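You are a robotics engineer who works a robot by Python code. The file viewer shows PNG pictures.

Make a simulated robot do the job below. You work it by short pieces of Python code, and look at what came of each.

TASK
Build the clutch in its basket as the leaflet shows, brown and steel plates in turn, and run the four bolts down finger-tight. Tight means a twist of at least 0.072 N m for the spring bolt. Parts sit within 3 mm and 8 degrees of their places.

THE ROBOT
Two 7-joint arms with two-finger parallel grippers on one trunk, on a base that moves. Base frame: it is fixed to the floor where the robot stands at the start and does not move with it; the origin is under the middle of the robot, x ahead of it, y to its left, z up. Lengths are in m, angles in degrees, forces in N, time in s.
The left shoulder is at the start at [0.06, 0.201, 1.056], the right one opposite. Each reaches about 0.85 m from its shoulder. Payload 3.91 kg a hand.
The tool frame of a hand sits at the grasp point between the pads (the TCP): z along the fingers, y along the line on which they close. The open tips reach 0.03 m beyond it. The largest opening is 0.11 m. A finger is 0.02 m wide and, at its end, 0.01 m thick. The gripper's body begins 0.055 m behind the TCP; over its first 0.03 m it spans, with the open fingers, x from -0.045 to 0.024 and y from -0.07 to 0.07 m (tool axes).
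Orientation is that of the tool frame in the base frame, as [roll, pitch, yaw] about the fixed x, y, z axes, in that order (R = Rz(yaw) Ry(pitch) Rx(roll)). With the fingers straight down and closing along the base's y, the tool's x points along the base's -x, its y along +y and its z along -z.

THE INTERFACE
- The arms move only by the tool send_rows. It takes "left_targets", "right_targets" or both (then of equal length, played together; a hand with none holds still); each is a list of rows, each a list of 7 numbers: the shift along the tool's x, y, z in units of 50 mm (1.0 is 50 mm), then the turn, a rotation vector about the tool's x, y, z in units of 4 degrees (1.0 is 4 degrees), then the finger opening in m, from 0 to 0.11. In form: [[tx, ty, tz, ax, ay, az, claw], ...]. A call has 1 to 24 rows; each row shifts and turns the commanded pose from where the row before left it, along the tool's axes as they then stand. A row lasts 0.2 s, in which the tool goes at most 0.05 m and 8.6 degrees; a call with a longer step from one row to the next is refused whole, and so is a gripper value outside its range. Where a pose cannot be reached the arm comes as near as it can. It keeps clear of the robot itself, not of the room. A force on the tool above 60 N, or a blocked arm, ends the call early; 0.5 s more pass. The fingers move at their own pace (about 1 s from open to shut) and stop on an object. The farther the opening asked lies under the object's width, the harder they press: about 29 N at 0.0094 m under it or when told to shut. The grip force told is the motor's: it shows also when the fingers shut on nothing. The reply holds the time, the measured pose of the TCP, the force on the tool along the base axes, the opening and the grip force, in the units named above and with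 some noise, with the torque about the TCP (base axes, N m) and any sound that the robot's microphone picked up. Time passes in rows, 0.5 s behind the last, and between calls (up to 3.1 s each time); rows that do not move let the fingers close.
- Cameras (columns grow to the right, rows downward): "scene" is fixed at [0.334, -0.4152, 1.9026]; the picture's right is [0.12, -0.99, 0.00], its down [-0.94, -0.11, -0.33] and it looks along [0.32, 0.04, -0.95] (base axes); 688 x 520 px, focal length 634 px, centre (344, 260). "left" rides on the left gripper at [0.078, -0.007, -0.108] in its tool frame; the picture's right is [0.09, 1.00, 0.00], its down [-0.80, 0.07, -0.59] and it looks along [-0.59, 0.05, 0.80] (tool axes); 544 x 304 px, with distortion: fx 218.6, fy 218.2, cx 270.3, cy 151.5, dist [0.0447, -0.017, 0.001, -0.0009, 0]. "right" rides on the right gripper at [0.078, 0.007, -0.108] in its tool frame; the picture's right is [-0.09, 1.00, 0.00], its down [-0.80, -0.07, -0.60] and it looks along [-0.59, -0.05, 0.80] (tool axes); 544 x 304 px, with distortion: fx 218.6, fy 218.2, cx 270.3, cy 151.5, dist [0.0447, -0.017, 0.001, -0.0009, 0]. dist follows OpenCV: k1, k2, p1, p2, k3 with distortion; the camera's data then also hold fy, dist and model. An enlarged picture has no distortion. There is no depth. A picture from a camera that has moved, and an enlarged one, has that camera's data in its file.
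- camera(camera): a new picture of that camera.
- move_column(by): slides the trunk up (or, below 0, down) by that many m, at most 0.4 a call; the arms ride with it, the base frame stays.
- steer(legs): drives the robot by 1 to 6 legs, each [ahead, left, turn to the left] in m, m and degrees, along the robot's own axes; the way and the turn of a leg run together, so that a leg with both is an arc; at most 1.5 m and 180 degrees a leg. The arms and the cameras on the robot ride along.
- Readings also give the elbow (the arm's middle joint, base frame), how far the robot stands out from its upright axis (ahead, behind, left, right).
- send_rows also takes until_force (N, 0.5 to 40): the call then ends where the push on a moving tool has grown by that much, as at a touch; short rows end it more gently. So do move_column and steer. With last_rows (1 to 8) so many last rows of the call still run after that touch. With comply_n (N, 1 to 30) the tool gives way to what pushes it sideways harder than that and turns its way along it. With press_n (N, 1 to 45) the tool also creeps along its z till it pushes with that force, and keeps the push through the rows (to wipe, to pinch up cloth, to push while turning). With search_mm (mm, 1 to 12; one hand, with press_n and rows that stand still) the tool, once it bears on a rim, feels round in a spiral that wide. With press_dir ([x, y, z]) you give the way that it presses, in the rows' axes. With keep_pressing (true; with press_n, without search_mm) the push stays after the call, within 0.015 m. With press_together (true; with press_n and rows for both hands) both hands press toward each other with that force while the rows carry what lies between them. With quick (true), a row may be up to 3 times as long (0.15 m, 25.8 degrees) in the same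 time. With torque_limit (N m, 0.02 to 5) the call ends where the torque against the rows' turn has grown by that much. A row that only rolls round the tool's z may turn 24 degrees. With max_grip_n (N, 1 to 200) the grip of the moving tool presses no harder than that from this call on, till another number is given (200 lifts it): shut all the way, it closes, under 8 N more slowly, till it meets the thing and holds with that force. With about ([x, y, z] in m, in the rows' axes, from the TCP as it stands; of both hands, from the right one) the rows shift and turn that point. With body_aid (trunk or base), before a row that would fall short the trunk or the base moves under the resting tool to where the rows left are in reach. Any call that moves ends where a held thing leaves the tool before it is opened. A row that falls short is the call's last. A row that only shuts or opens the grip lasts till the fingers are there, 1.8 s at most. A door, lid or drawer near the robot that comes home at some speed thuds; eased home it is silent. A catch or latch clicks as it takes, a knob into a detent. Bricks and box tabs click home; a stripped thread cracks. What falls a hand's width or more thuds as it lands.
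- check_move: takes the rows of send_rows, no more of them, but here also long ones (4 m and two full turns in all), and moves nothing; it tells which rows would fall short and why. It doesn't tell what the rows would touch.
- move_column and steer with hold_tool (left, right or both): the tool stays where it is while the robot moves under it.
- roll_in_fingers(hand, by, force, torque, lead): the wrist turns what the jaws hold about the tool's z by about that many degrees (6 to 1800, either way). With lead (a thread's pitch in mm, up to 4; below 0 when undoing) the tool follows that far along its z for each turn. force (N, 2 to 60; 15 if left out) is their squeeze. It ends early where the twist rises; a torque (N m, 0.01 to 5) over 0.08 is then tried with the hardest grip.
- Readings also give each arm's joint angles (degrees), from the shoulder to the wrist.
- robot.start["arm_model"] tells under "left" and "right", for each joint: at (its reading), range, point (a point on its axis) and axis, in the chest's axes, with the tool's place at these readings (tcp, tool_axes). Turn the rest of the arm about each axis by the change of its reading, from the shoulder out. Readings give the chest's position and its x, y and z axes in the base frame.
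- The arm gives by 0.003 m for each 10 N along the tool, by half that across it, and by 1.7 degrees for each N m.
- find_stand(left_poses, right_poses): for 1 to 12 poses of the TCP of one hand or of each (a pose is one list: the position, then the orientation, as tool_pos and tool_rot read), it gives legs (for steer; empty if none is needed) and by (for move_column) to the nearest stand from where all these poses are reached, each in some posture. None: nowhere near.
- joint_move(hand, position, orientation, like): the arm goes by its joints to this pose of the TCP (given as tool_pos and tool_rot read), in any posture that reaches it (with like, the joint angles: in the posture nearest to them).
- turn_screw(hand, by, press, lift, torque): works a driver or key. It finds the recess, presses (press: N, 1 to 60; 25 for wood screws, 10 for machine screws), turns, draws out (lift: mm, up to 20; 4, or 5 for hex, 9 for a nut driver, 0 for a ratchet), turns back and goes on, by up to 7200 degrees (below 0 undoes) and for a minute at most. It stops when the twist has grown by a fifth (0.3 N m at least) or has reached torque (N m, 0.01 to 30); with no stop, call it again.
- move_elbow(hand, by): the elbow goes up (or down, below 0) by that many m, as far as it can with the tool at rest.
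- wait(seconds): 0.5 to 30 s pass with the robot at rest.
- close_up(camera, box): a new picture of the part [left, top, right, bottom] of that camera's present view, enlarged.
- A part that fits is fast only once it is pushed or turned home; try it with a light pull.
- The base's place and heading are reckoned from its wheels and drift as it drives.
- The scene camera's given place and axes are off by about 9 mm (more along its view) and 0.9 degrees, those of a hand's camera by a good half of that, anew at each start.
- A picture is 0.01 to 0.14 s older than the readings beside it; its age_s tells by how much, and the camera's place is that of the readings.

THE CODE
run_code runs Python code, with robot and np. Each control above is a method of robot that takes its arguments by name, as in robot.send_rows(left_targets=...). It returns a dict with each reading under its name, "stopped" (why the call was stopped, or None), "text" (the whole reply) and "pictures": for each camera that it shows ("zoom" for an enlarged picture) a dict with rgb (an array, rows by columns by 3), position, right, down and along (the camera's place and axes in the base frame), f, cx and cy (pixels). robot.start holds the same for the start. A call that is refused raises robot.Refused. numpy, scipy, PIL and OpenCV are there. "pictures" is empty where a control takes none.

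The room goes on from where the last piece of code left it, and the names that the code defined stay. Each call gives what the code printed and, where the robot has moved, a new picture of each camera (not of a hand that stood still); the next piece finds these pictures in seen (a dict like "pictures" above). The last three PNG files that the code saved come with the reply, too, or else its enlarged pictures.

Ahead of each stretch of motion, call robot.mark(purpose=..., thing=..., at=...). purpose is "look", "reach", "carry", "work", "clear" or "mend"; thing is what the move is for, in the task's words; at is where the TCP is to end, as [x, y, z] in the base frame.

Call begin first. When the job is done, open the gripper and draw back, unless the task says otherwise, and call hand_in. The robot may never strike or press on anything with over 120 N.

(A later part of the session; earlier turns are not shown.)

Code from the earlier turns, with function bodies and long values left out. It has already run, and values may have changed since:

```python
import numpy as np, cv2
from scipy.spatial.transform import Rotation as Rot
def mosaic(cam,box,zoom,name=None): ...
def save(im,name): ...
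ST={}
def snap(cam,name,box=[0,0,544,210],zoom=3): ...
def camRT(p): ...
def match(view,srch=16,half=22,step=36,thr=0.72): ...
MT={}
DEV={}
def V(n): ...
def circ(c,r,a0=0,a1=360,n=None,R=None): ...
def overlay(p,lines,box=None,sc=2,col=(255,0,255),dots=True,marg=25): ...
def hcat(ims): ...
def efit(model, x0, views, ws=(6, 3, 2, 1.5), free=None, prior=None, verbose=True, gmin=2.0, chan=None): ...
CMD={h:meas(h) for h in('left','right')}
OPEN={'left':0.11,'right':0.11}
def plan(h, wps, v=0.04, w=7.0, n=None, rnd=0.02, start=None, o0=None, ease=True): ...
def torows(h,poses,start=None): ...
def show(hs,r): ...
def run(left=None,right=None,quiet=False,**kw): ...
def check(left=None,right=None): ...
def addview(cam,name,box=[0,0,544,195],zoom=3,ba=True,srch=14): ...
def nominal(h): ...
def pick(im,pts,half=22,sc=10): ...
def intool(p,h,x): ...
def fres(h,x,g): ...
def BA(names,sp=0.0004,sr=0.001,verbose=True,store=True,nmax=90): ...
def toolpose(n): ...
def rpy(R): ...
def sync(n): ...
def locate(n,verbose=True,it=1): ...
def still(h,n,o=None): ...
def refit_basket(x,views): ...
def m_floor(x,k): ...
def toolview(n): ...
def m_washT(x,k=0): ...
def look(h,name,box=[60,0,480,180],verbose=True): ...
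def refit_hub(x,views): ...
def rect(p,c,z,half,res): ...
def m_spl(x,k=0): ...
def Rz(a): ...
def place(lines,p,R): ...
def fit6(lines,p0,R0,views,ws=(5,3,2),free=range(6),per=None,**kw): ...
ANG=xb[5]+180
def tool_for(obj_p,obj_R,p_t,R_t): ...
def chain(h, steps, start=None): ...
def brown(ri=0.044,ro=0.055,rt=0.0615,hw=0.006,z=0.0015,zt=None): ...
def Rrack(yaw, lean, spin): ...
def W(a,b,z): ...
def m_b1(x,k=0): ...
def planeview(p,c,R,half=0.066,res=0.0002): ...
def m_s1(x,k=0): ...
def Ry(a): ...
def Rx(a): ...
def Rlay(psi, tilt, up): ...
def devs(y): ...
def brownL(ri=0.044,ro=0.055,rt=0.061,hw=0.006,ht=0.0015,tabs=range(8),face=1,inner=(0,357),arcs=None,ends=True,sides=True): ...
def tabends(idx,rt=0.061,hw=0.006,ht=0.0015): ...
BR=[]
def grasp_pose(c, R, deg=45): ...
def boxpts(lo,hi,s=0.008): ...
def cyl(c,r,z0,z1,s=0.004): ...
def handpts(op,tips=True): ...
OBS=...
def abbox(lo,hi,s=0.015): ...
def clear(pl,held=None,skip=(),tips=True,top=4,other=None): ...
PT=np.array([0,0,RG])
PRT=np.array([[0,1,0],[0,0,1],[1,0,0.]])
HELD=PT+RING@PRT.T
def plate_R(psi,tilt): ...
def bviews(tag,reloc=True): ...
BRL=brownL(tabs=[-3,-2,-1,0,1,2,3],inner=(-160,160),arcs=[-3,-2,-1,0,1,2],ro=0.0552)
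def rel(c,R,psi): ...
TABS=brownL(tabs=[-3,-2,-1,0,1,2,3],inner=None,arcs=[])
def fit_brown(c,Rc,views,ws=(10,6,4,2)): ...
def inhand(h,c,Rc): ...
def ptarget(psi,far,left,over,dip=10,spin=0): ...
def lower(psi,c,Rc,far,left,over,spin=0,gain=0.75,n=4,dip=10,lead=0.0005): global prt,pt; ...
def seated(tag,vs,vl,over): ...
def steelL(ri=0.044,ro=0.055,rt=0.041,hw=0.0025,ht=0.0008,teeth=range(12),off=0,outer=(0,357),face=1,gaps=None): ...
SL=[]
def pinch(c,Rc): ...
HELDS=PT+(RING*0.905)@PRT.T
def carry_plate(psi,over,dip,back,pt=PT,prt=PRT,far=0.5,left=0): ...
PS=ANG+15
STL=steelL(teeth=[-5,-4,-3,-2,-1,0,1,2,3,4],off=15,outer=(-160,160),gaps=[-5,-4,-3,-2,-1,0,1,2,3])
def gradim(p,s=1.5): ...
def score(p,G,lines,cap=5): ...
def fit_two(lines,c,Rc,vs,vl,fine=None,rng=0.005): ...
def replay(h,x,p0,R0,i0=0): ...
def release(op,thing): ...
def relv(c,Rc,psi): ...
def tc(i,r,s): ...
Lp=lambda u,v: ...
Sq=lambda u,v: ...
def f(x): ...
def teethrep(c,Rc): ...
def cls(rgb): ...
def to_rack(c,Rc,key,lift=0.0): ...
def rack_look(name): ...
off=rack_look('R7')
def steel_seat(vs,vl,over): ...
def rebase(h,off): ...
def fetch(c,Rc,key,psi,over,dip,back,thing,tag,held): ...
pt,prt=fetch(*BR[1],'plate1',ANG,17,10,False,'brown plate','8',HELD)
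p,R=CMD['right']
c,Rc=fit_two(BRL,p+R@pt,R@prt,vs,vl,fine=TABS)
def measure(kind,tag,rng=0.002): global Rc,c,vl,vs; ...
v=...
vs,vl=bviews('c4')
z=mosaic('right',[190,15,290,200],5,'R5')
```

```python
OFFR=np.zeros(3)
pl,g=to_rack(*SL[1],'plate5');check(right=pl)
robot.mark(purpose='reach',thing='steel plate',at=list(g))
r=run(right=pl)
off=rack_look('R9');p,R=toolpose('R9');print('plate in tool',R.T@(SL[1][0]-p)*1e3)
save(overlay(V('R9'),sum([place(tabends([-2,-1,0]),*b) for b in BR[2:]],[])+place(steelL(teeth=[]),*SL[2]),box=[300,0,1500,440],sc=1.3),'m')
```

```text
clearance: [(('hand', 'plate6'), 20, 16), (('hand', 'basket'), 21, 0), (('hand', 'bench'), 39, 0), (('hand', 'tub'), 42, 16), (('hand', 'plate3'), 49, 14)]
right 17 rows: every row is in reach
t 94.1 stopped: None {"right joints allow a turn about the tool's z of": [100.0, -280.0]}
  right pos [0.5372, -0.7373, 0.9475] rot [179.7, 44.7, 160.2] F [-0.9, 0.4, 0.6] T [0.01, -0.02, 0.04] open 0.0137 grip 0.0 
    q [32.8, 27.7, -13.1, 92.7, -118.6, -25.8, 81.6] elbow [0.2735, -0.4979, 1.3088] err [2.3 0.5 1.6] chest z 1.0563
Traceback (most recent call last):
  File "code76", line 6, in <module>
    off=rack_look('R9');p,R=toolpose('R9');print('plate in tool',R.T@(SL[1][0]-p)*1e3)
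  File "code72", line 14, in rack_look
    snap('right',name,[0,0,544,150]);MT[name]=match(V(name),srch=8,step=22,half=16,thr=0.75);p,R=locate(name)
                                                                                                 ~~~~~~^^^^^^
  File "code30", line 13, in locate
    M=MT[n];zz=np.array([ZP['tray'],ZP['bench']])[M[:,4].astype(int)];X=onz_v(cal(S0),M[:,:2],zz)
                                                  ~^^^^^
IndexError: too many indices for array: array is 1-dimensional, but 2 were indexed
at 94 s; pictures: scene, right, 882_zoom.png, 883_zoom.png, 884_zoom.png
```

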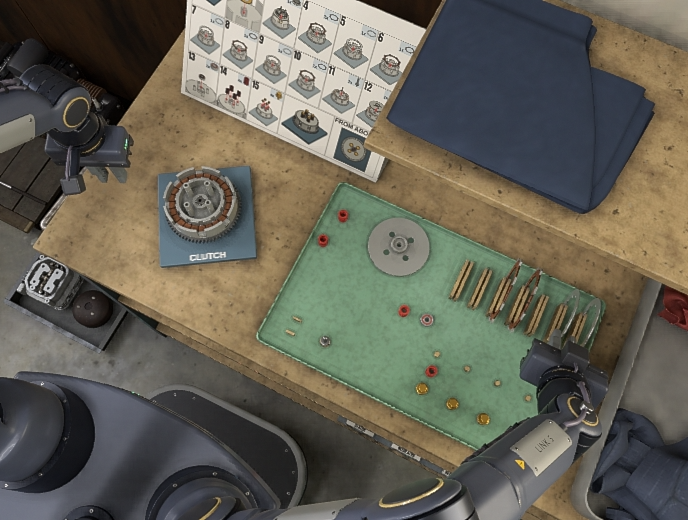

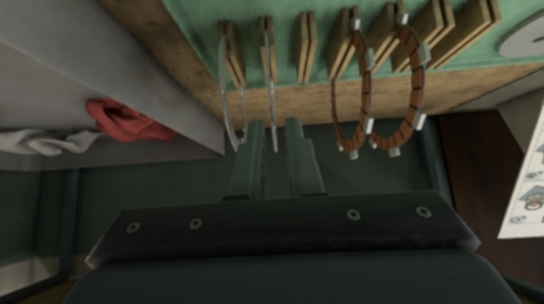

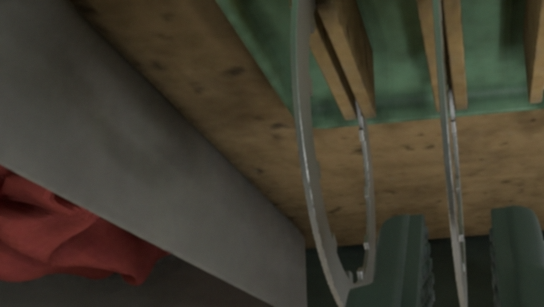

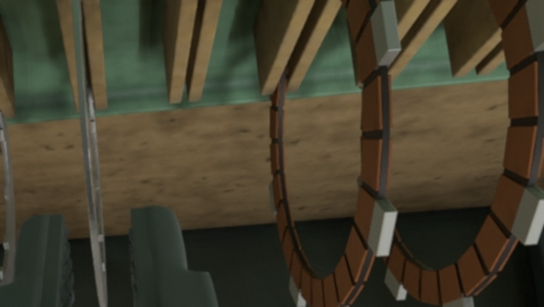

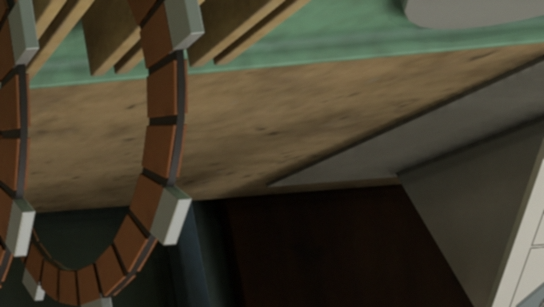

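```python
def locate_edges(n,lines,ws=(6,4,2,1.5),dev0=None,gmin=1.5):
    if dev0 is not None: DEV[n]=np.array(dev0,float)
    v=V(n);Rc_,tc_=camRT(v);piv=tc_+Rc_[:,2]*0.1
    f=lambda x,k=0:[piv+(L-piv-x[:3])@Rot.from_rotvec(x[3:]).as_matrix() for L in lines]
    x=efit(f,np.zeros(6),[v],ws=ws,prior=lambda x:x/np.r_[[0.002]*3,[0.003]*3]*0.5,gmin=gmin)
    d=DEV.get(n,np.zeros(6));DEV[n]=np.r_[d[:3]+x[:3],(Rot.from_rotvec(x[3:])*Rot.from_rotvec(d[3:])).as_rotvec()]
    p,R=toolpose(n);print(n,'dev',np.round(DEV[n]*1e3,2),'tool',np.round(p*1e3,2),np.round(rpy(R),2));return p,R
def racklines(skip):
    L=[]
    for i in range(4):
        if 'plate%d'%i in OBS and i!=skip: L+=place(tabends([-3,-2,-1]),*BR[i])
    for j in range(3):
        if 'plate%d'%(4+j) in OBS or j+4==skip: L+=place([circ([0,0,s*0.0008],0.055,-115,-50) for s in(1,-1)],*SL[j])
    return L
def rack_look(name,idx=None):
    snap('right',name,[0,0,544,150] if idx is None else [130,0,470,160],3 if idx is None else 4)
    if idx is None:
        MT[name]=match(V(name),srch=8,step=22,half=16,thr=0.75);p,R=locate(name)
    else: p,R=locate_edges(name,racklines(idx),dev0=[-0.0024,-0.0004,-0.0004,0,0,0.001])
    off=p-CMD['right'][0];print('true - cmd',off*1e3,np.degrees(Rot.from_matrix(R@CMD['right'][1].T).as_rotvec()));return off
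off=rack_look('R9',5);p,R=toolpose('R9');print('plate in tool',R.T@(SL[1][0]-p)*1e3)
save(overlay(V('R9'),racklines(5),sc=1.4),'m')
```

```text
fit: n 296, med 0.36 px, inliers 0.87
R9 dev [-2.94 -0.38 -1.33 -3.65 -6.14 -6.87] tool [ 536.5  -736.77  945.41] [179.77  45.03 159.68]
true - cmd [ 1.6158  1.025  -0.5192] [ 0.2243 -0.198  -0.2707]
plate in tool [ 0.6398 -1.5281 97.2067]
at 94 s; pictures: m.png
```

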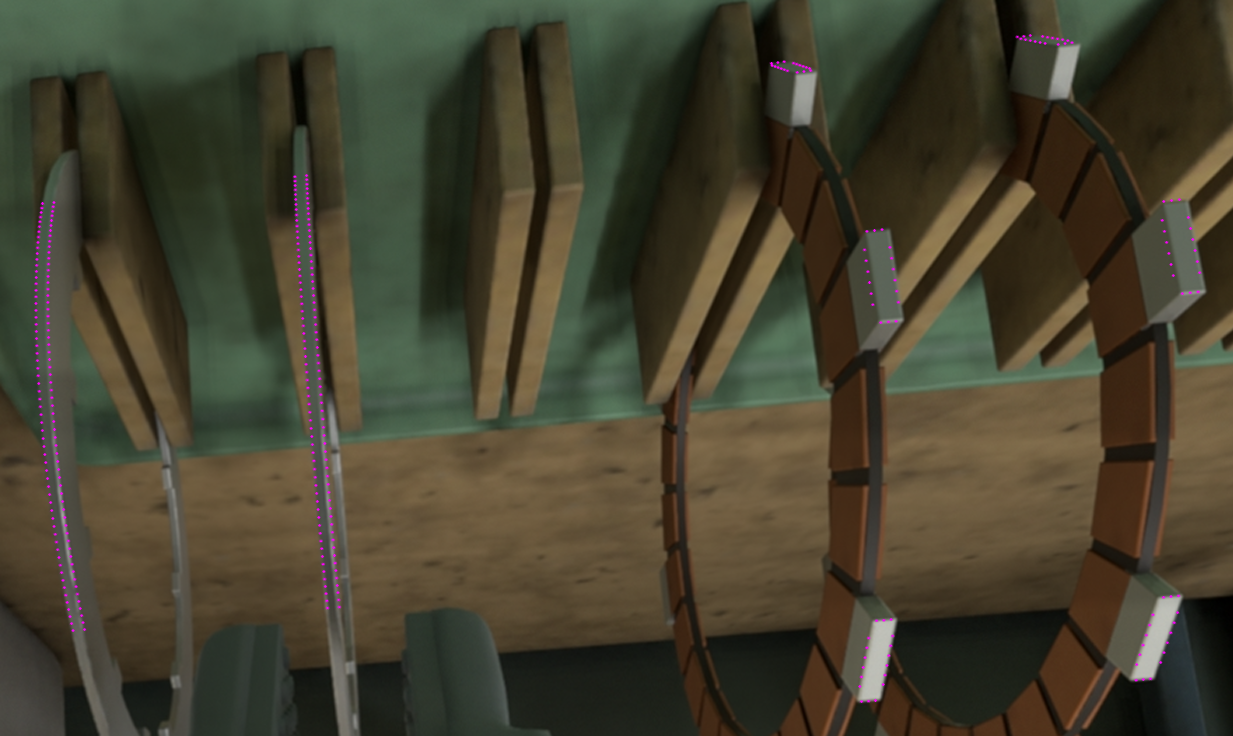

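```python
def fetch(c,Rc,idx,psi,over,dip,back,thing,tag,held,left=-2.0,edges=True):
    r=pinch(c,Rc);OBS.pop('plate%d'%idx)
    assert ST['right_opening']>0.0002 and ST['right_grasp_force']>20
    off=rack_look('R'+tag,idx if edges else None);p,R=toolpose('R'+tag)
    pt_=R.T@(c-p);pt_[1]=0
    Rp_=Rc@Rz(135)
    sp=np.degrees(np.arctan2((R.T@Rp_[:,0])[0],(R.T@Rp_[:,0])[2]));prt_=PRT@Rz(sp);print('in hand',pt_*1e3,'spin',sp)
    assert abs(sp)<1.5 and np.linalg.norm(pt_-PT)<0.003
    rebase('right',off*0.6)
    pl=carry_plate(psi,over,dip,back,pt_,prt_,left=left);clear(pl,held,top=6,other='left');check(right=pl)
    robot.mark(purpose='carry',thing=thing,at=list(pl[-1][0]-[0,0,0.012]))
    run(right=pl);return pt_,prt_
rebase('right',off*0.85)
pt,prt=fetch(*SL[1],5,PS,17.5,12,True,'steel plate','10',HELDS)
v=measure('steel','d1',rng=0.005)
```

```text
t 96.0 stopped: None {'left_mean force': [-0.02, 0.36, -0.06], 'right_mean force': [0.31, 0.49, -0.09], "right joints allow a turn about the tool's z of": [100.0, -280.0]}
  right pos [0.5517, -0.7438, 0.9323] rot [-179.9, 44.7, 160.4] F [-0.6, -0.3, -0.2] T [0.01, 0.03, -0.03] open 0.0008 grip 28.9 
    q [33.0, 31.1, -12.1, 90.2, -116.8, -24.5, 80.2] elbow [0.2851, -0.5111, 1.2956] err [ 2.2 -0.7  2. ] chest z 1.0563
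fit: n 287, med 0.30 px, inliers 0.86
R10 dev [-1.93 -0.17 -0.79 -2.07  0.94 -8.06] tool [ 551.14 -743.51  930.61] [-179.44   44.68  160.15]
true - cmd [ 1.6556 -0.4     0.2656] [-0.183   0.3174 -0.3505]
in hand [ 1.0749  0.     75.3973] spin -0.2367201209825015
clearance: [(('held', 'rack5'), 1, 1), (('held', 'basket'), 5, 21), (('held', 'posts'), 6, 21), (('held', 'bench'), 12, 0), (('hand', 'posts'), 16, 21), (('hand', 'basket'), 17, 21)]
right 22 rows: every row is in reach
t 101.5 stopped: None {"right joints allow a turn about the tool's z of": [220.0, -250.0]}
  right pos [0.6736, -0.1674, 0.9288] rot [102.1, -0.3, 117.9] F [-0.1, -0.5, 0.3] T [-0.02, 0.04, -0.03] open 0.0008 grip 28.9 
    q [-8.1, 55.7, 9.5, 125.2, -24.7, -60.8, 67.0] elbow [0.4583, -0.4009, 1.2476] err [ 0.5 -0.3  5. ] chest z 1.0555
fit: n 789, med 0.39 px, inliers 0.81
far 0.30 left 0.51 over rim 19.45 mm; roll 0.32 dip 12.24 spin 0.32
at 102 s; pictures: scene, right, m.png
```

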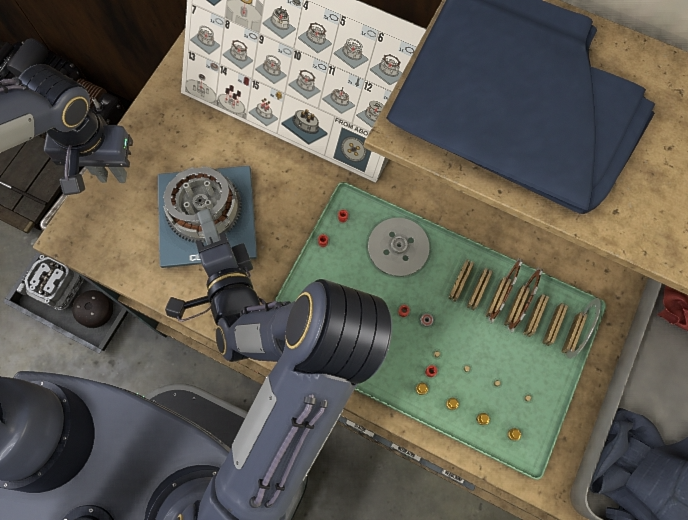

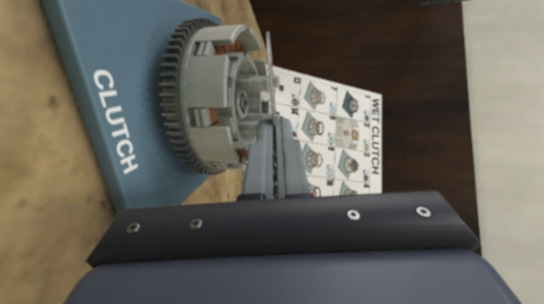

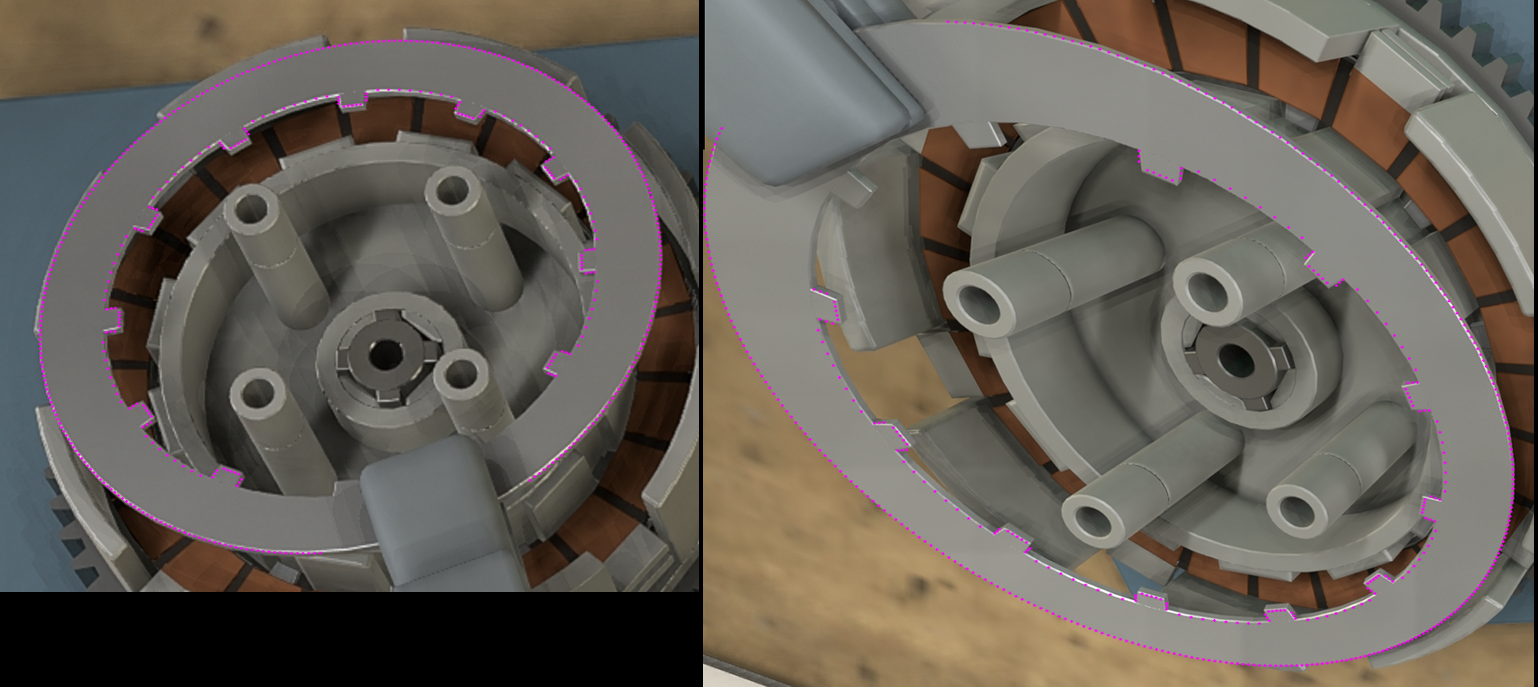

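```python
r=lower(PS,c,Rc,0.55,-0.3,3.0,gain=0.7,n=4,dip=12.2,lead=0.002)
v=measure('steel','d2')
if abs(v[4]-12.2)<0.8 and abs(v[1]+0.3)<0.8 and -0.2<v[0]<1.3 and 2.2<v[2]<4.6:
    r=release(0.005,'steel plate');vs,vl=bviews('d3')
    save(hcat([cv2.resize(vs['rgb'],None,fx=1.3,fy=1.3),cv2.resize(vl['rgb'],None,fx=0.85,fy=0.85)]),'m')
    z=mosaic('right',[190,15,290,200],5,'R5');save(np.rot90(z['rgb'],1).copy(),'m2')
```

```text
t 102.9 stopped: None {"right joints allow a turn about the tool's z of": [220.0, -240.0]}
  right pos [0.673, -0.1668, 0.9128] rot [101.6, 0.2, 118.0] F [0.1, -0.5, 1.3] T [0.07, -0.14, 0.03] open 0.0009 grip 29.6 
    q [-7.2, 59.1, 8.7, 124.2, -26.2, -63.5, 65.7] elbow [0.4704, -0.4017, 1.2294] err [-0.4  0.5  5.5] chest z 1.0556
fit: n 758, med 0.31 px, inliers 0.86
far -0.07 left -0.97 over rim 4.43 mm; roll -0.34 dip 10.46 spin 0.05
at 103 s; pictures: scene, right, m.png
```

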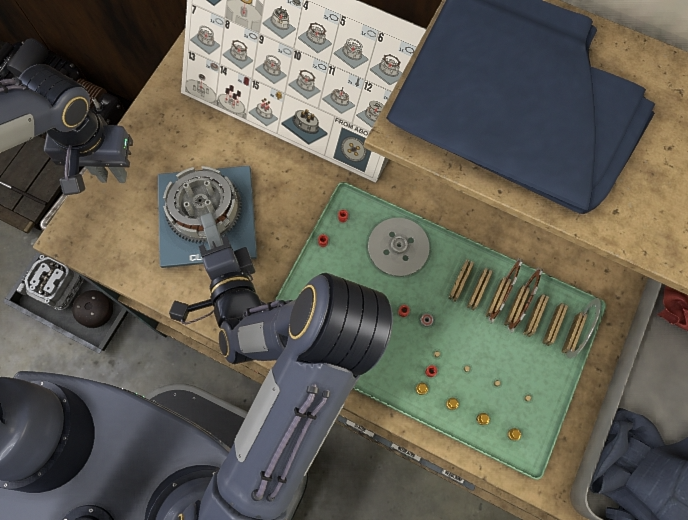

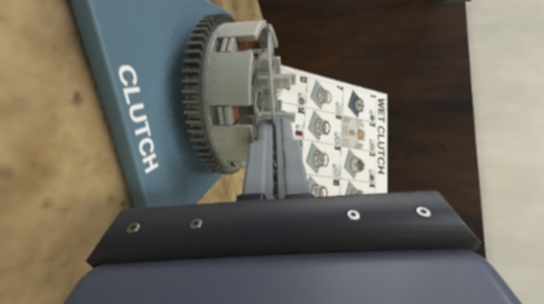

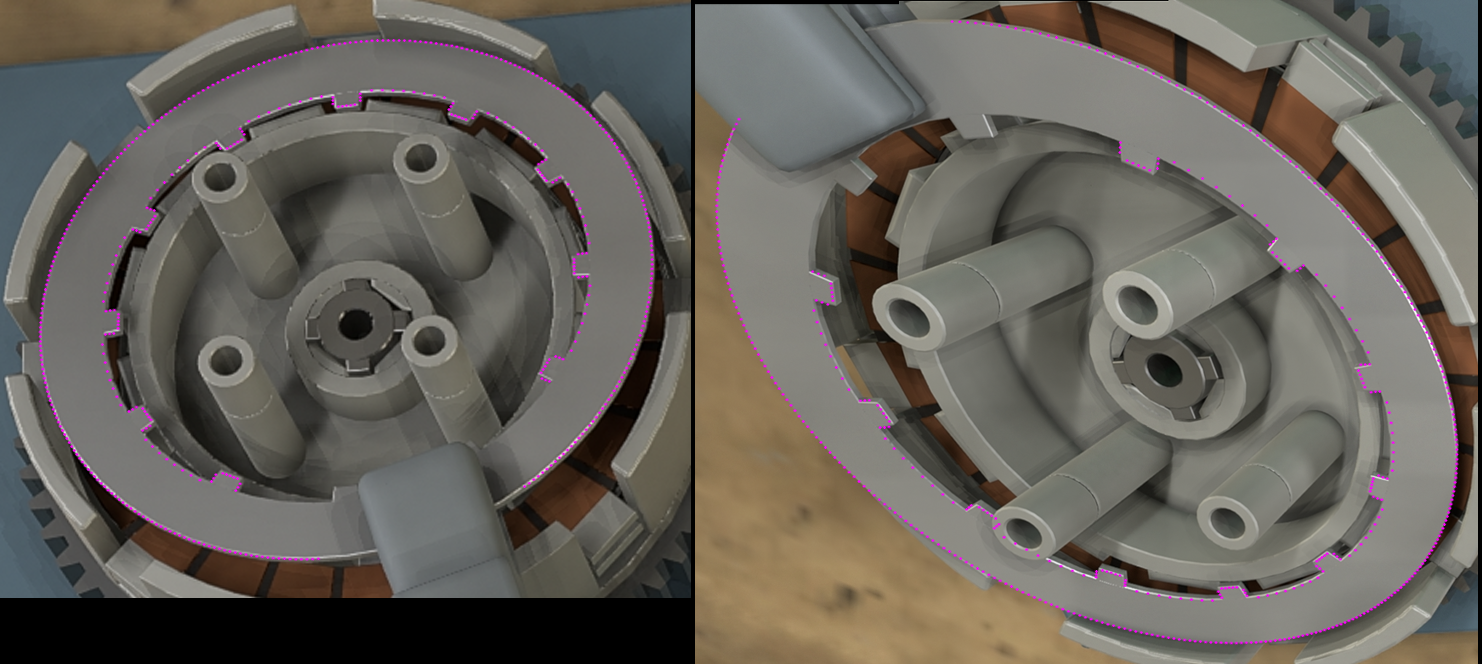

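```python
def shift(psi,far,left,up=0,n=2):
    p,R=CMD['right'];return run(right=chain('right',[(p+Rz(psi)@np.array([far,left,up])/1e3,R,None,n)]))
r=shift(PS,0.9,0.7)
v=measure('steel','d3')
if abs(v[4]-12.2)<0.8 and abs(v[1]+0.3)<0.9 and -0.2<v[0]<1.4 and 2.0<v[2]<4.6:
    r=release(0.005,'steel plate');vs,vl=bviews('d4')
    save(hcat([cv2.resize(vs['rgb'],None,fx=1.3,fy=1.3),cv2.resize(vl['rgb'],None,fx=0.85,fy=0.85)]),'m')
    z=mosaic('right',[190,15,290,200],5,'R5');save(np.rot90(z['rgb'],1).copy(),'m2')
```

```text
t 103.6 stopped: None {"right joints allow a turn about the tool's z of": [220.0, -240.0]}
  right pos [0.6745, -0.1655, 0.9111] rot [101.8, 0.3, 118.0] F [-0.2, -0.5, -0.2] T [-0.06, 0.03, -0.05] open 0.0008 grip 29.6 
    q [-7.4, 59.3, 8.7, 124.1, -25.9, -63.4, 65.5] elbow [0.4705, -0.403, 1.2287] err [0.6 0.8 3.8] chest z 1.0555
fit: n 753, med 0.31 px, inliers 0.84
far 0.29 left 0.23 over rim 1.51 mm; roll -0.38 dip 11.66 spin 0.06
at 104 s; pictures: scene, m.png
```

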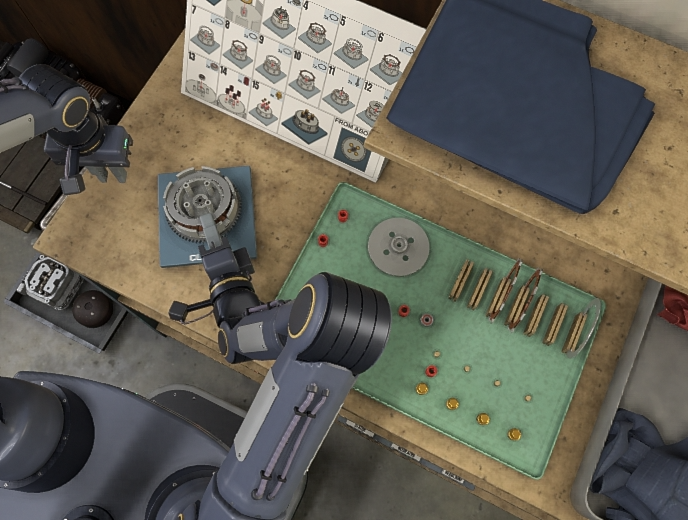

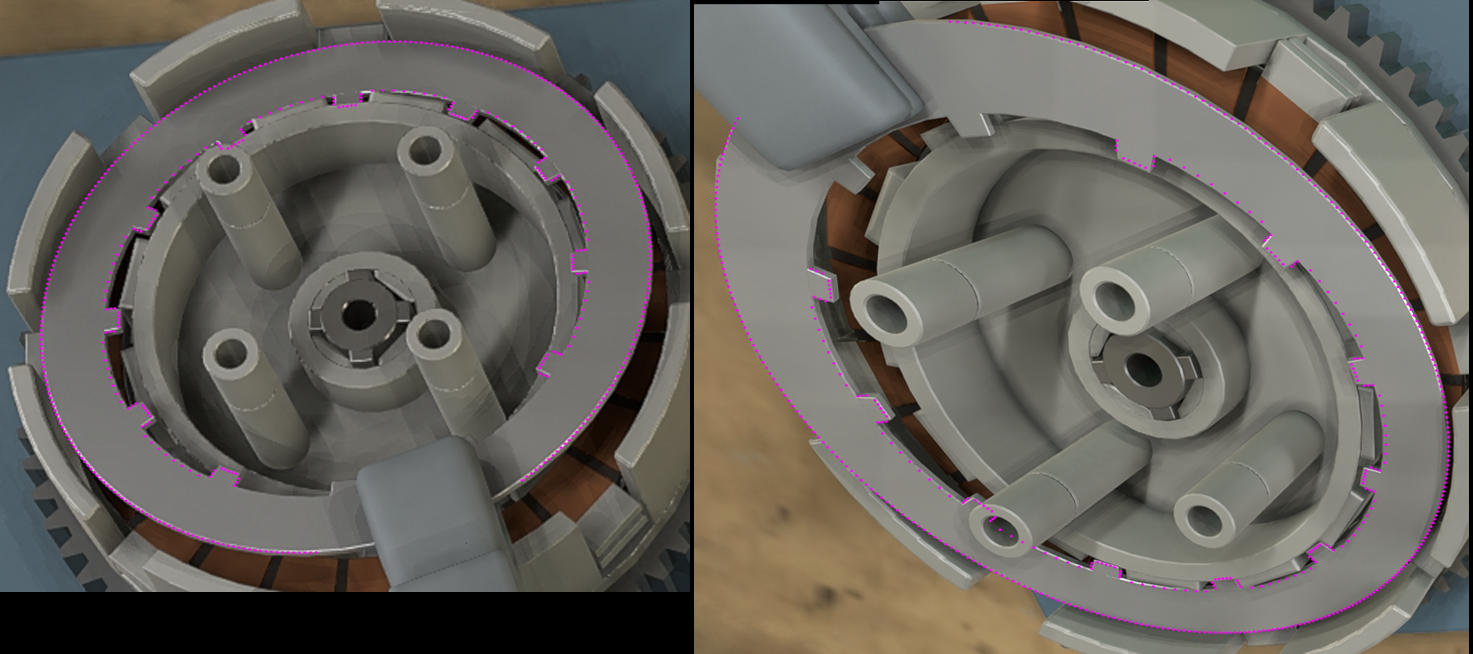

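```python
def release(op,thing,up=0):
    p,R=CMD['right'];z=R[:,2];p=p+[0,0,up/1e3]
    robot.mark(purpose='clear',thing=thing,at=list(p-z*0.03))
    OPEN['right']=op
    return run(right=[(p,R,op)]*4+chain('right',[(p-z*0.004,R,op,1),(p-z*0.022,R,op+0.0005,3),(p-z*0.030,R,op+0.001,1)],start=(p,R)))
r=release(0.005,'steel plate',up=1.0);vs,vl=bviews('d4')
save(hcat([cv2.resize(vs['rgb'],None,fx=1.3,fy=1.3),cv2.resize(vl['rgb'],None,fx=0.85,fy=0.85)]),'m')
z=mosaic('right',[190,15,290,200],5,'R5');save(np.rot90(z['rgb'],1).copy(),'m2')
_=steel_seat(vs,vl,-13.2)
```

```text
t 105.9 stopped: None {"right joints allow a turn about the tool's z of": [220.0, -260.0]}
  right pos [0.6481, -0.1806, 0.9181] rot [101.8, 0.2, 117.8] F [-0.8, 0.4, 0.3] T [-0.02, 0.03, -0.01] open 0.0058 grip 0.0 
    q [-6.1, 56.5, 7.1, 129.4, -27.8, -66.0, 65.7] elbow [0.4604, -0.4071, 1.2431] err [ 0.2 -0.7  3.6] chest z 1.0559
fit: n 320, med 0.26 px, inliers 0.86
steel far -0.25 left -0.74 over rim -13.36 mm; roll 0.21 dip 0.52 spin 0.82
at 106 s; pictures: scene, right, m.png, m2.png
```

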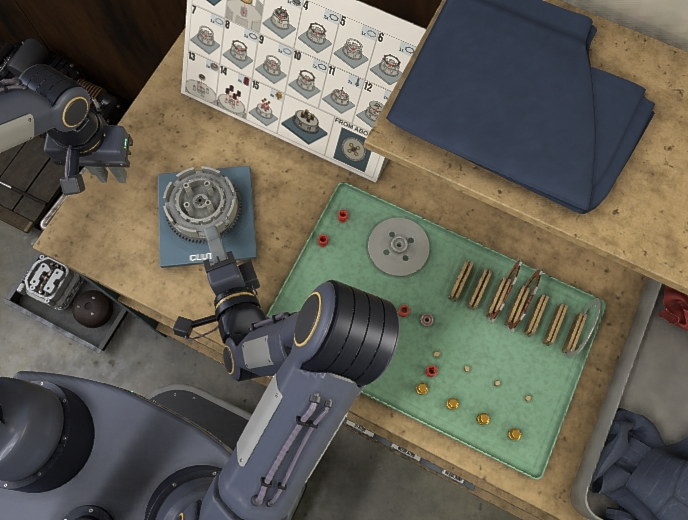

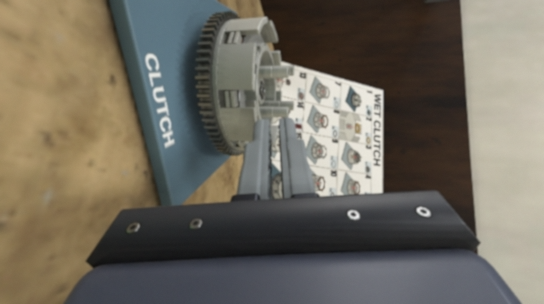

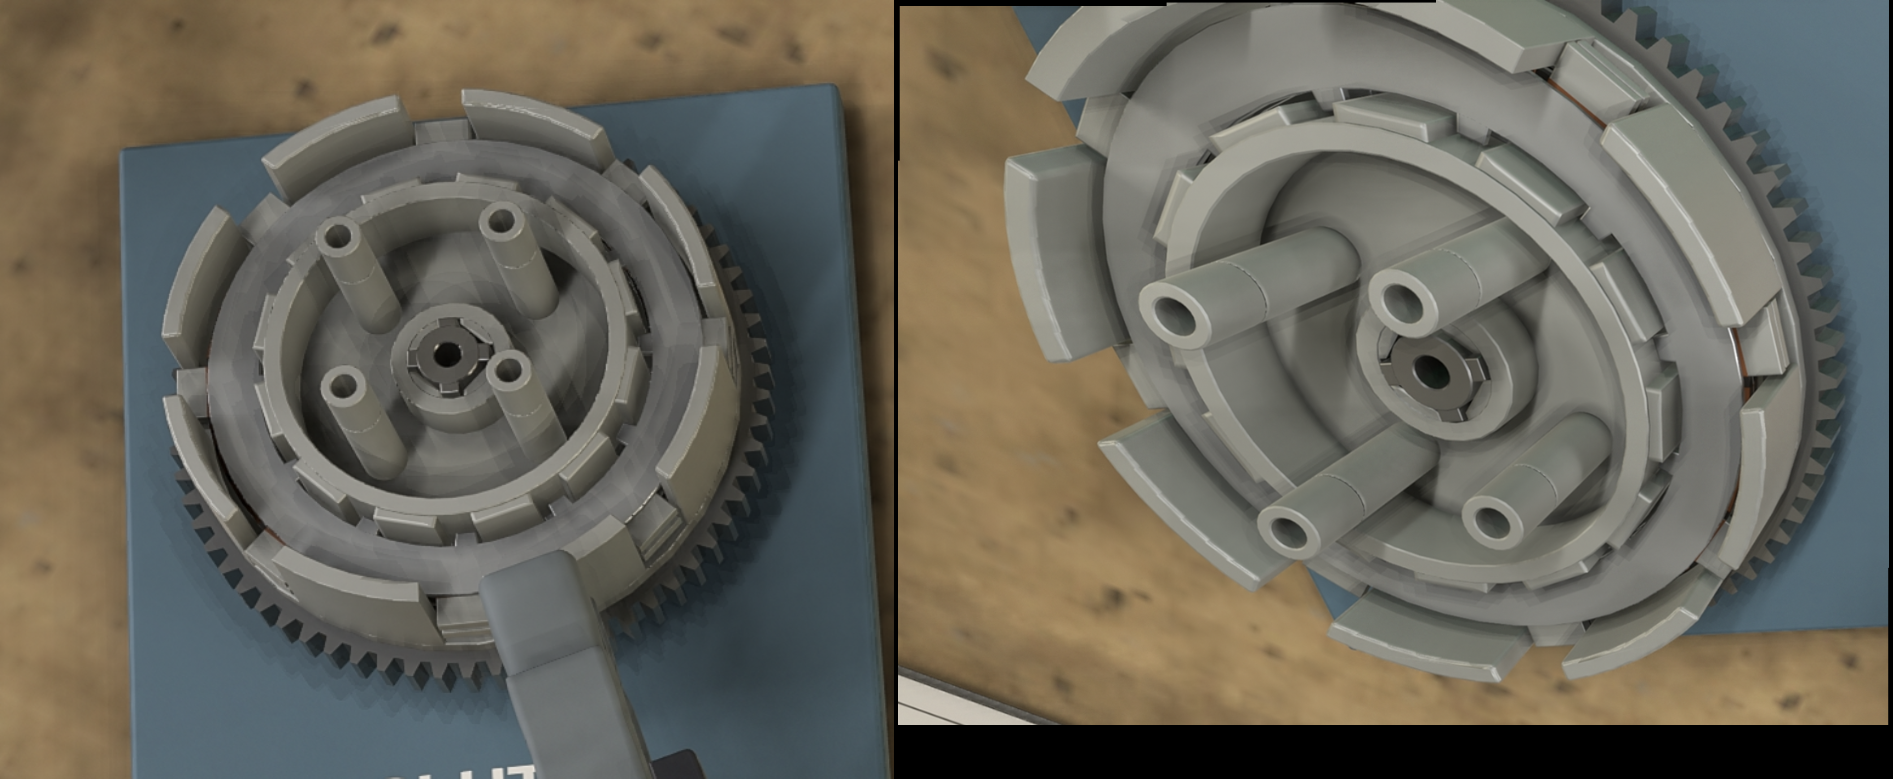

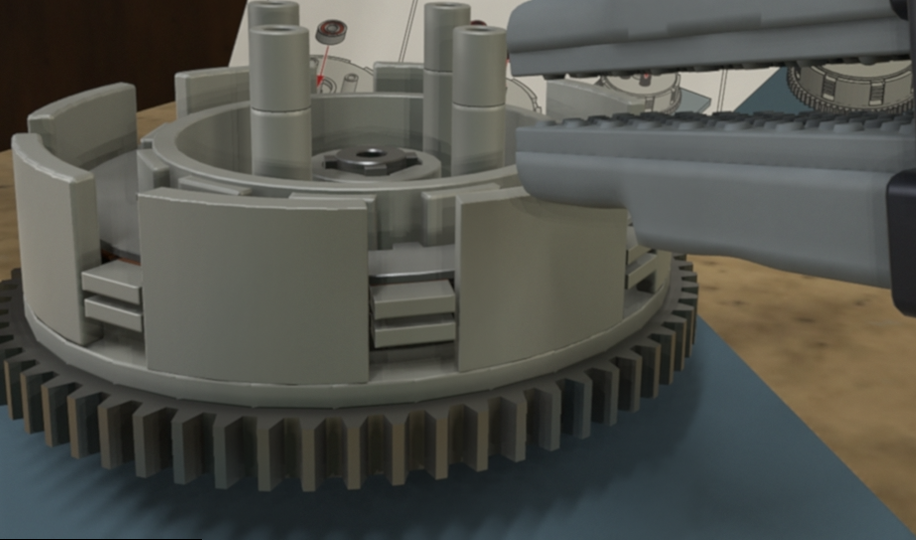

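```python
pl,g=to_rack(*BR[2],'plate2');check(right=pl)
robot.mark(purpose='reach',thing='brown plate',at=list(g))
r=run(right=pl)
off=rack_look('R11');p,R=toolpose('R11');d=R.T@(BR[2][0]-p);print('plate in tool',d*1e3)
assert len(MT['R11'])>15 and abs(d[1])<0.004
rebase('right',off*0.85)
pt,prt=fetch(*BR[2],2,ANG,16,10,False,'brown plate','12',HELD,edges=False)
v=measure('brown','e1',rng=0.005)
```

```text
clearance: [(('hand', 'plate3'), 17, 15), (('hand', 'basket'), 22, 0), (('hand', 'bench'), 44, 0), (('hand', 'posts'), 51, 0), (('hand', 'push'), 58, 4)]
right 16 rows: every row is in reach
t 110.2 stopped: None {"right joints allow a turn about the tool's z of": [110.0, -290.0]}
  right pos [0.5707, -0.6383, 0.9551] rot [-179.5, 45.3, 160.7] F [-0.2, 0.0, 1.0] T [0.02, -0.03, -0.03] open 0.0136 grip 0.1 
    q [23.6, 21.7, -8.9, 108.4, -96.2, -11.6, 63.0] elbow [0.2651, -0.4675, 1.3315] err [0.2 0.9 3.6] chest z 1.0552
R11 n 69 dev [-2.45 -0.98  0.08 -0.55 -0.85  0.89] sd [0.07 0.11 0.06 0.18 0.23 0.31] tool [ 568.82 -639.08  953.24] [-179.44   45.36  160.78]
true - cmd [-1.6855  0.1047  1.7118] [ 0.1681 -0.1358  0.1692]
plate in tool [  0.2001   0.0267 100.7541]
t 111.9 stopped: None {'left_mean force': [0.08, -0.22, 0.48], 'right_mean force': [0.24, 0.76, 0.26], "right joints allow a turn about the tool's z of": [360.0, -290.0]}
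  right pos [0.5869, -0.645, 0.9385] rot [-179.6, 45.4, 160.7] F [1.0, 0.9, 0.8] T [0.1, -0.06, 0.01] open 0.002 grip 28.9 
    q [24.6, 25.8, -7.4, 105.4, -90.9, -11.1, 58.0] elbow [0.2806, -0.4806, 1.3228] err [ 1.7 -0.4  2.4] chest z 1.0552
R12 n 41 dev [-2.47  0.03 -0.9   1.2  -0.65  1.43] sd [0.09 0.15 0.1  0.28 0.36 0.46] tool [ 585.14 -645.2   936.77] [-179.68   45.24  160.7 ]
true - cmd [-0.0206 -0.5676  0.7167] [ 0.3673 -0.0845  0.258 ]
in hand [ 0.5708  0.     76.7799] spin -0.04240468272397944
clearance: [(('held', 'rack2'), 1, 0), (('held', 'basket'), 4, 17), (('held', 'posts'), 12, 16), (('hand', 'basket'), 14, 17), (('held', 'bench'), 15, 0), (('hand', 'posts'), 22, 17)]
right 18 rows: every row is in reach
t 116.6 stopped: None {"right joints allow a turn about the tool's z of": [200.0, -170.0]}
  right pos [0.666, -0.1476, 0.9208] rot [100.2, 0.1, 102.5] F [-0.5, 0.4, -0.3] T [0.03, 0.03, -0.01] open 0.002 grip 29.3 
    q [-28.6, 62.3, 2.1, 126.8, 3.2, -79.2, 70.3] elbow [0.4803, -0.2949, 1.2508] err [2.3 1.5 0.9] chest z 1.057
fit: n 240, med 0.37 px, inliers 0.90
far -0.11 left 1.01 over rim 14.86 mm; roll -0.03 dip 10.33 spin 0.29
at 117 s; pictures: scene, right, m.png
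```

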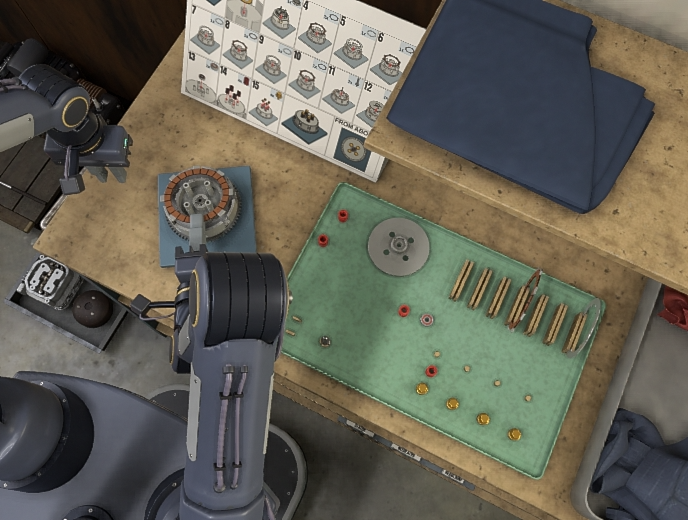

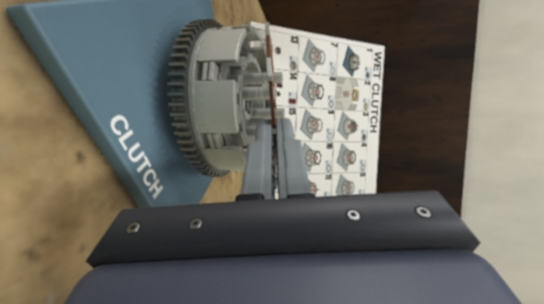

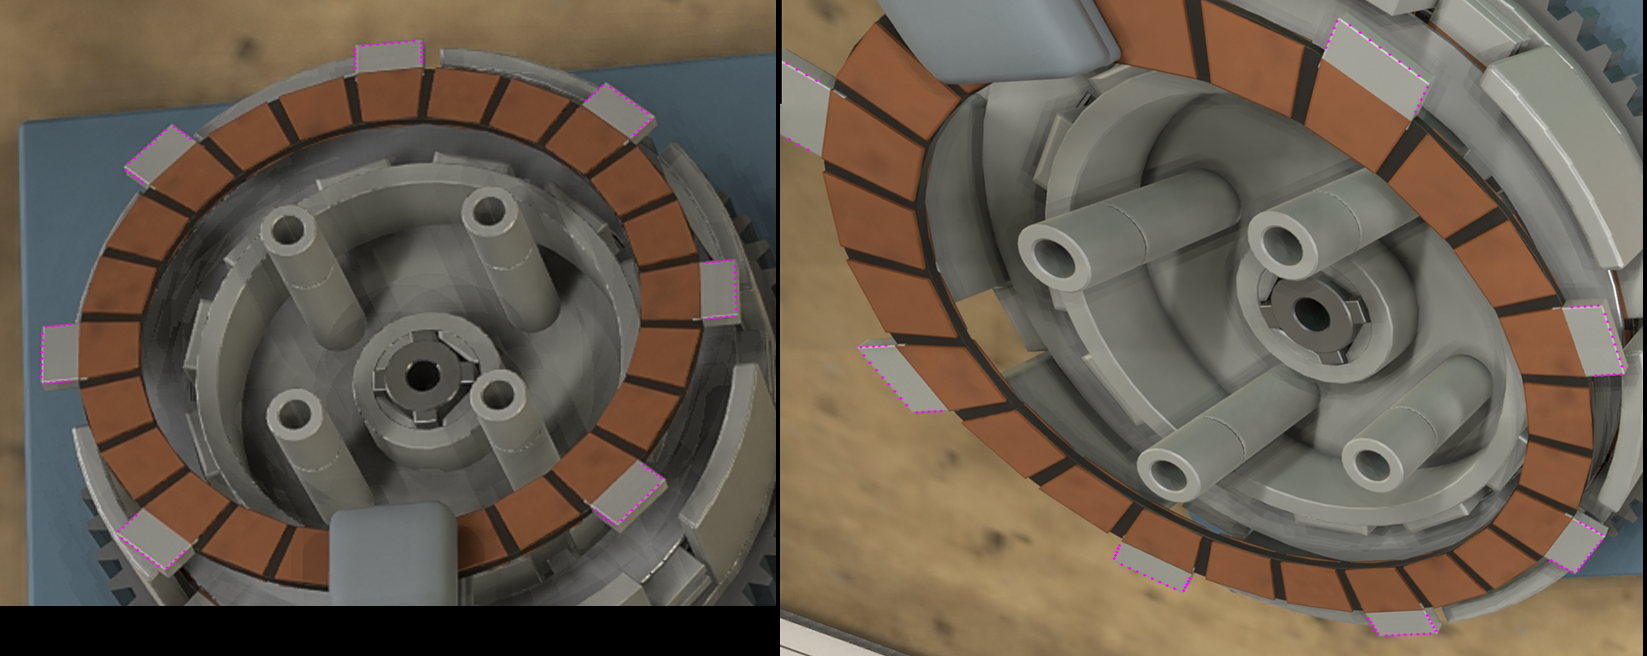

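```python
def after(tag):
    global vs,vl
    vs,vl=bviews(tag)
    save(hcat([cv2.resize(vs['rgb'],None,fx=1.3,fy=1.3),cv2.resize(vl['rgb'],None,fx=0.85,fy=0.85)]),'m')
    z=mosaic('right',[190,15,290,200],5,'R5');save(np.rot90(z['rgb'],1).copy(),'m2')
r=lower(ANG,c,Rc,0.4,0,4.9,gain=0.75,n=4,dip=10.1,lead=0.001)
v=measure('brown','e2')
if abs(v[4]-10.1)<0.7 and abs(v[1])<0.8 and -0.3<v[0]<1.0 and 3<v[2]<6.3:
    r=release(0.006,'brown plate',up=max(0,4.3-v[2]));after('e3');_=seated('B3',vs,vl,-11.0)
```

```text
t 117.9 stopped: None {"right joints allow a turn about the tool's z of": [190.0, -160.0]}
  right pos [0.6655, -0.1491, 0.9096] rot [99.7, -0.4, 102.6] F [0.3, -0.1, -0.5] T [-0.01, 0.05, -0.05] open 0.002 grip 28.8 
    q [-27.7, 64.7, 1.8, 126.1, 2.0, -81.3, 71.0] elbow [0.4907, -0.2938, 1.24] err [ 1.4  0.4 -0.1] chest z 1.057
fit: n 219, med 0.34 px, inliers 0.83
far -0.62 left -0.02 over rim 5.08 mm; roll 0.44 dip 9.85 spin 0.28
at 118 s; pictures: scene, right, m.png
```

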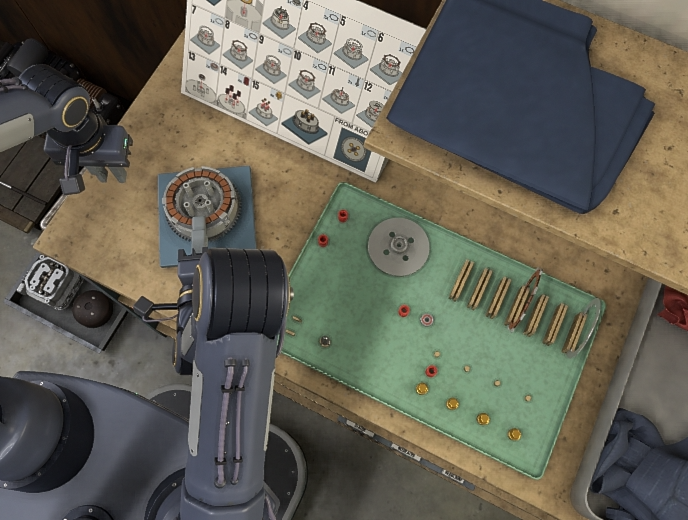

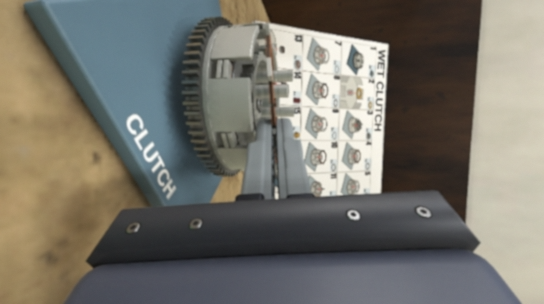

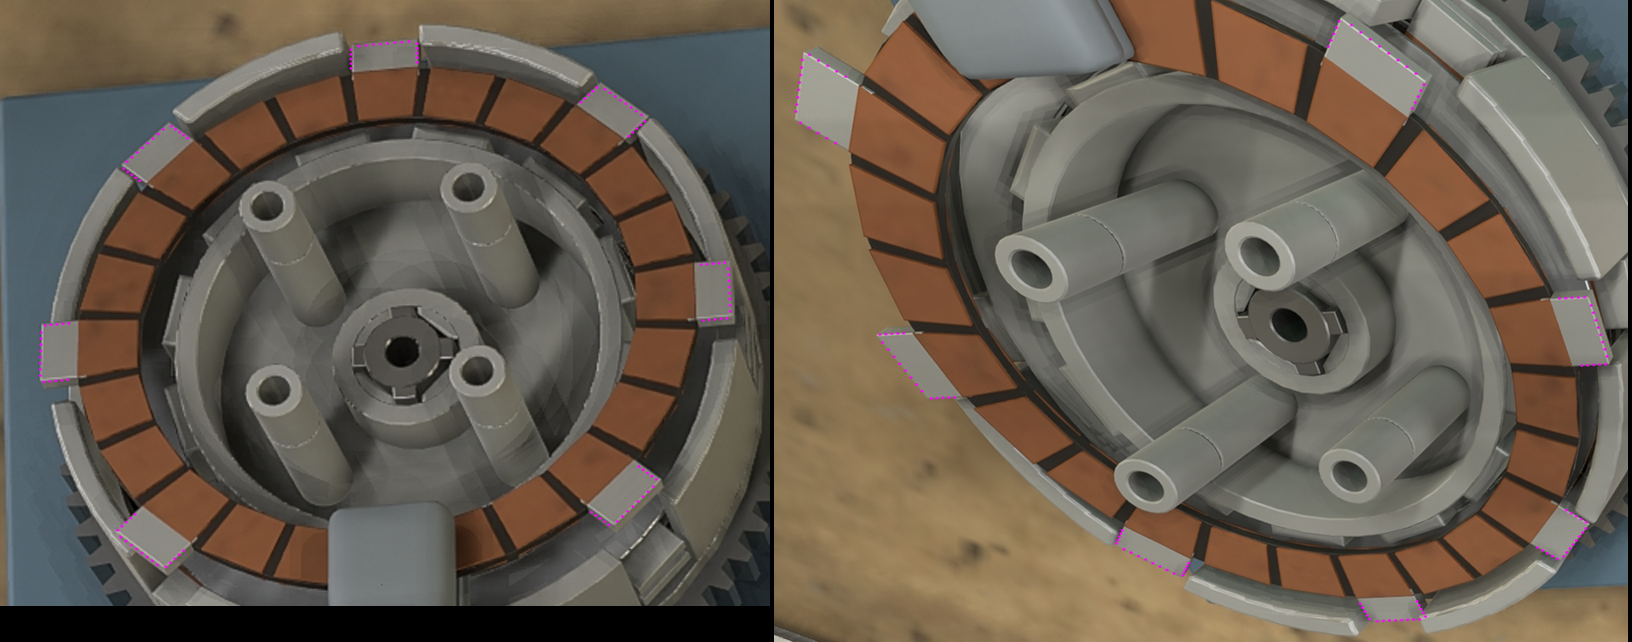

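```python
r=shift(ANG,1.1,0,n=1)
v=measure('brown','e3')
if abs(v[4]-10.1)<0.7 and abs(v[1])<0.8 and -0.3<v[0]<1.1 and 3<v[2]<6.3:
    r=release(0.006,'brown plate',up=max(0,4.3-v[2]));after('e4');_=seated('B3',vs,vl,-11.0)
```

```text
t 118.3 stopped: None {"right joints allow a turn about the tool's z of": [190.0, -160.0]}
  right pos [0.6663, -0.1489, 0.911] rot [99.8, -0.4, 102.6] F [-0.4, -0.6, 0.3] T [-0.01, 0.01, -0.01] open 0.002 grip 28.8 
    q [-27.7, 64.7, 1.8, 125.9, 1.9, -81.0, 70.9] elbow [0.4907, -0.2938, 1.24] err [1.1 0.4 1.3] chest z 1.057
fit: n 237, med 0.36 px, inliers 0.82
far 0.45 left -0.00 over rim 4.83 mm; roll 0.37 dip 9.92 spin 0.34
t 120.8 stopped: None {"right joints allow a turn about the tool's z of": [200.0, -160.0]}
  right pos [0.6353, -0.1546, 0.915] rot [99.9, -0.3, 102.5] F [0.1, -0.6, 0.1] T [-0.02, 0.01, 0.02] open 0.0059 grip 0.0 
    q [-27.7, 63.9, 2.3, 131.7, 2.2, -86.0, 70.8] elbow [0.4862, -0.2945, 1.2461] err [-1.   1.1  0.3] chest z 1.057
fit: n 280, med 0.48 px, inliers 0.76
B3 far -0.77 left 0.25 over rim -11.18 mm; roll -0.15 dip -0.34 spin -0.45
at 121 s; pictures: scene, right, m.png, m2.png
```

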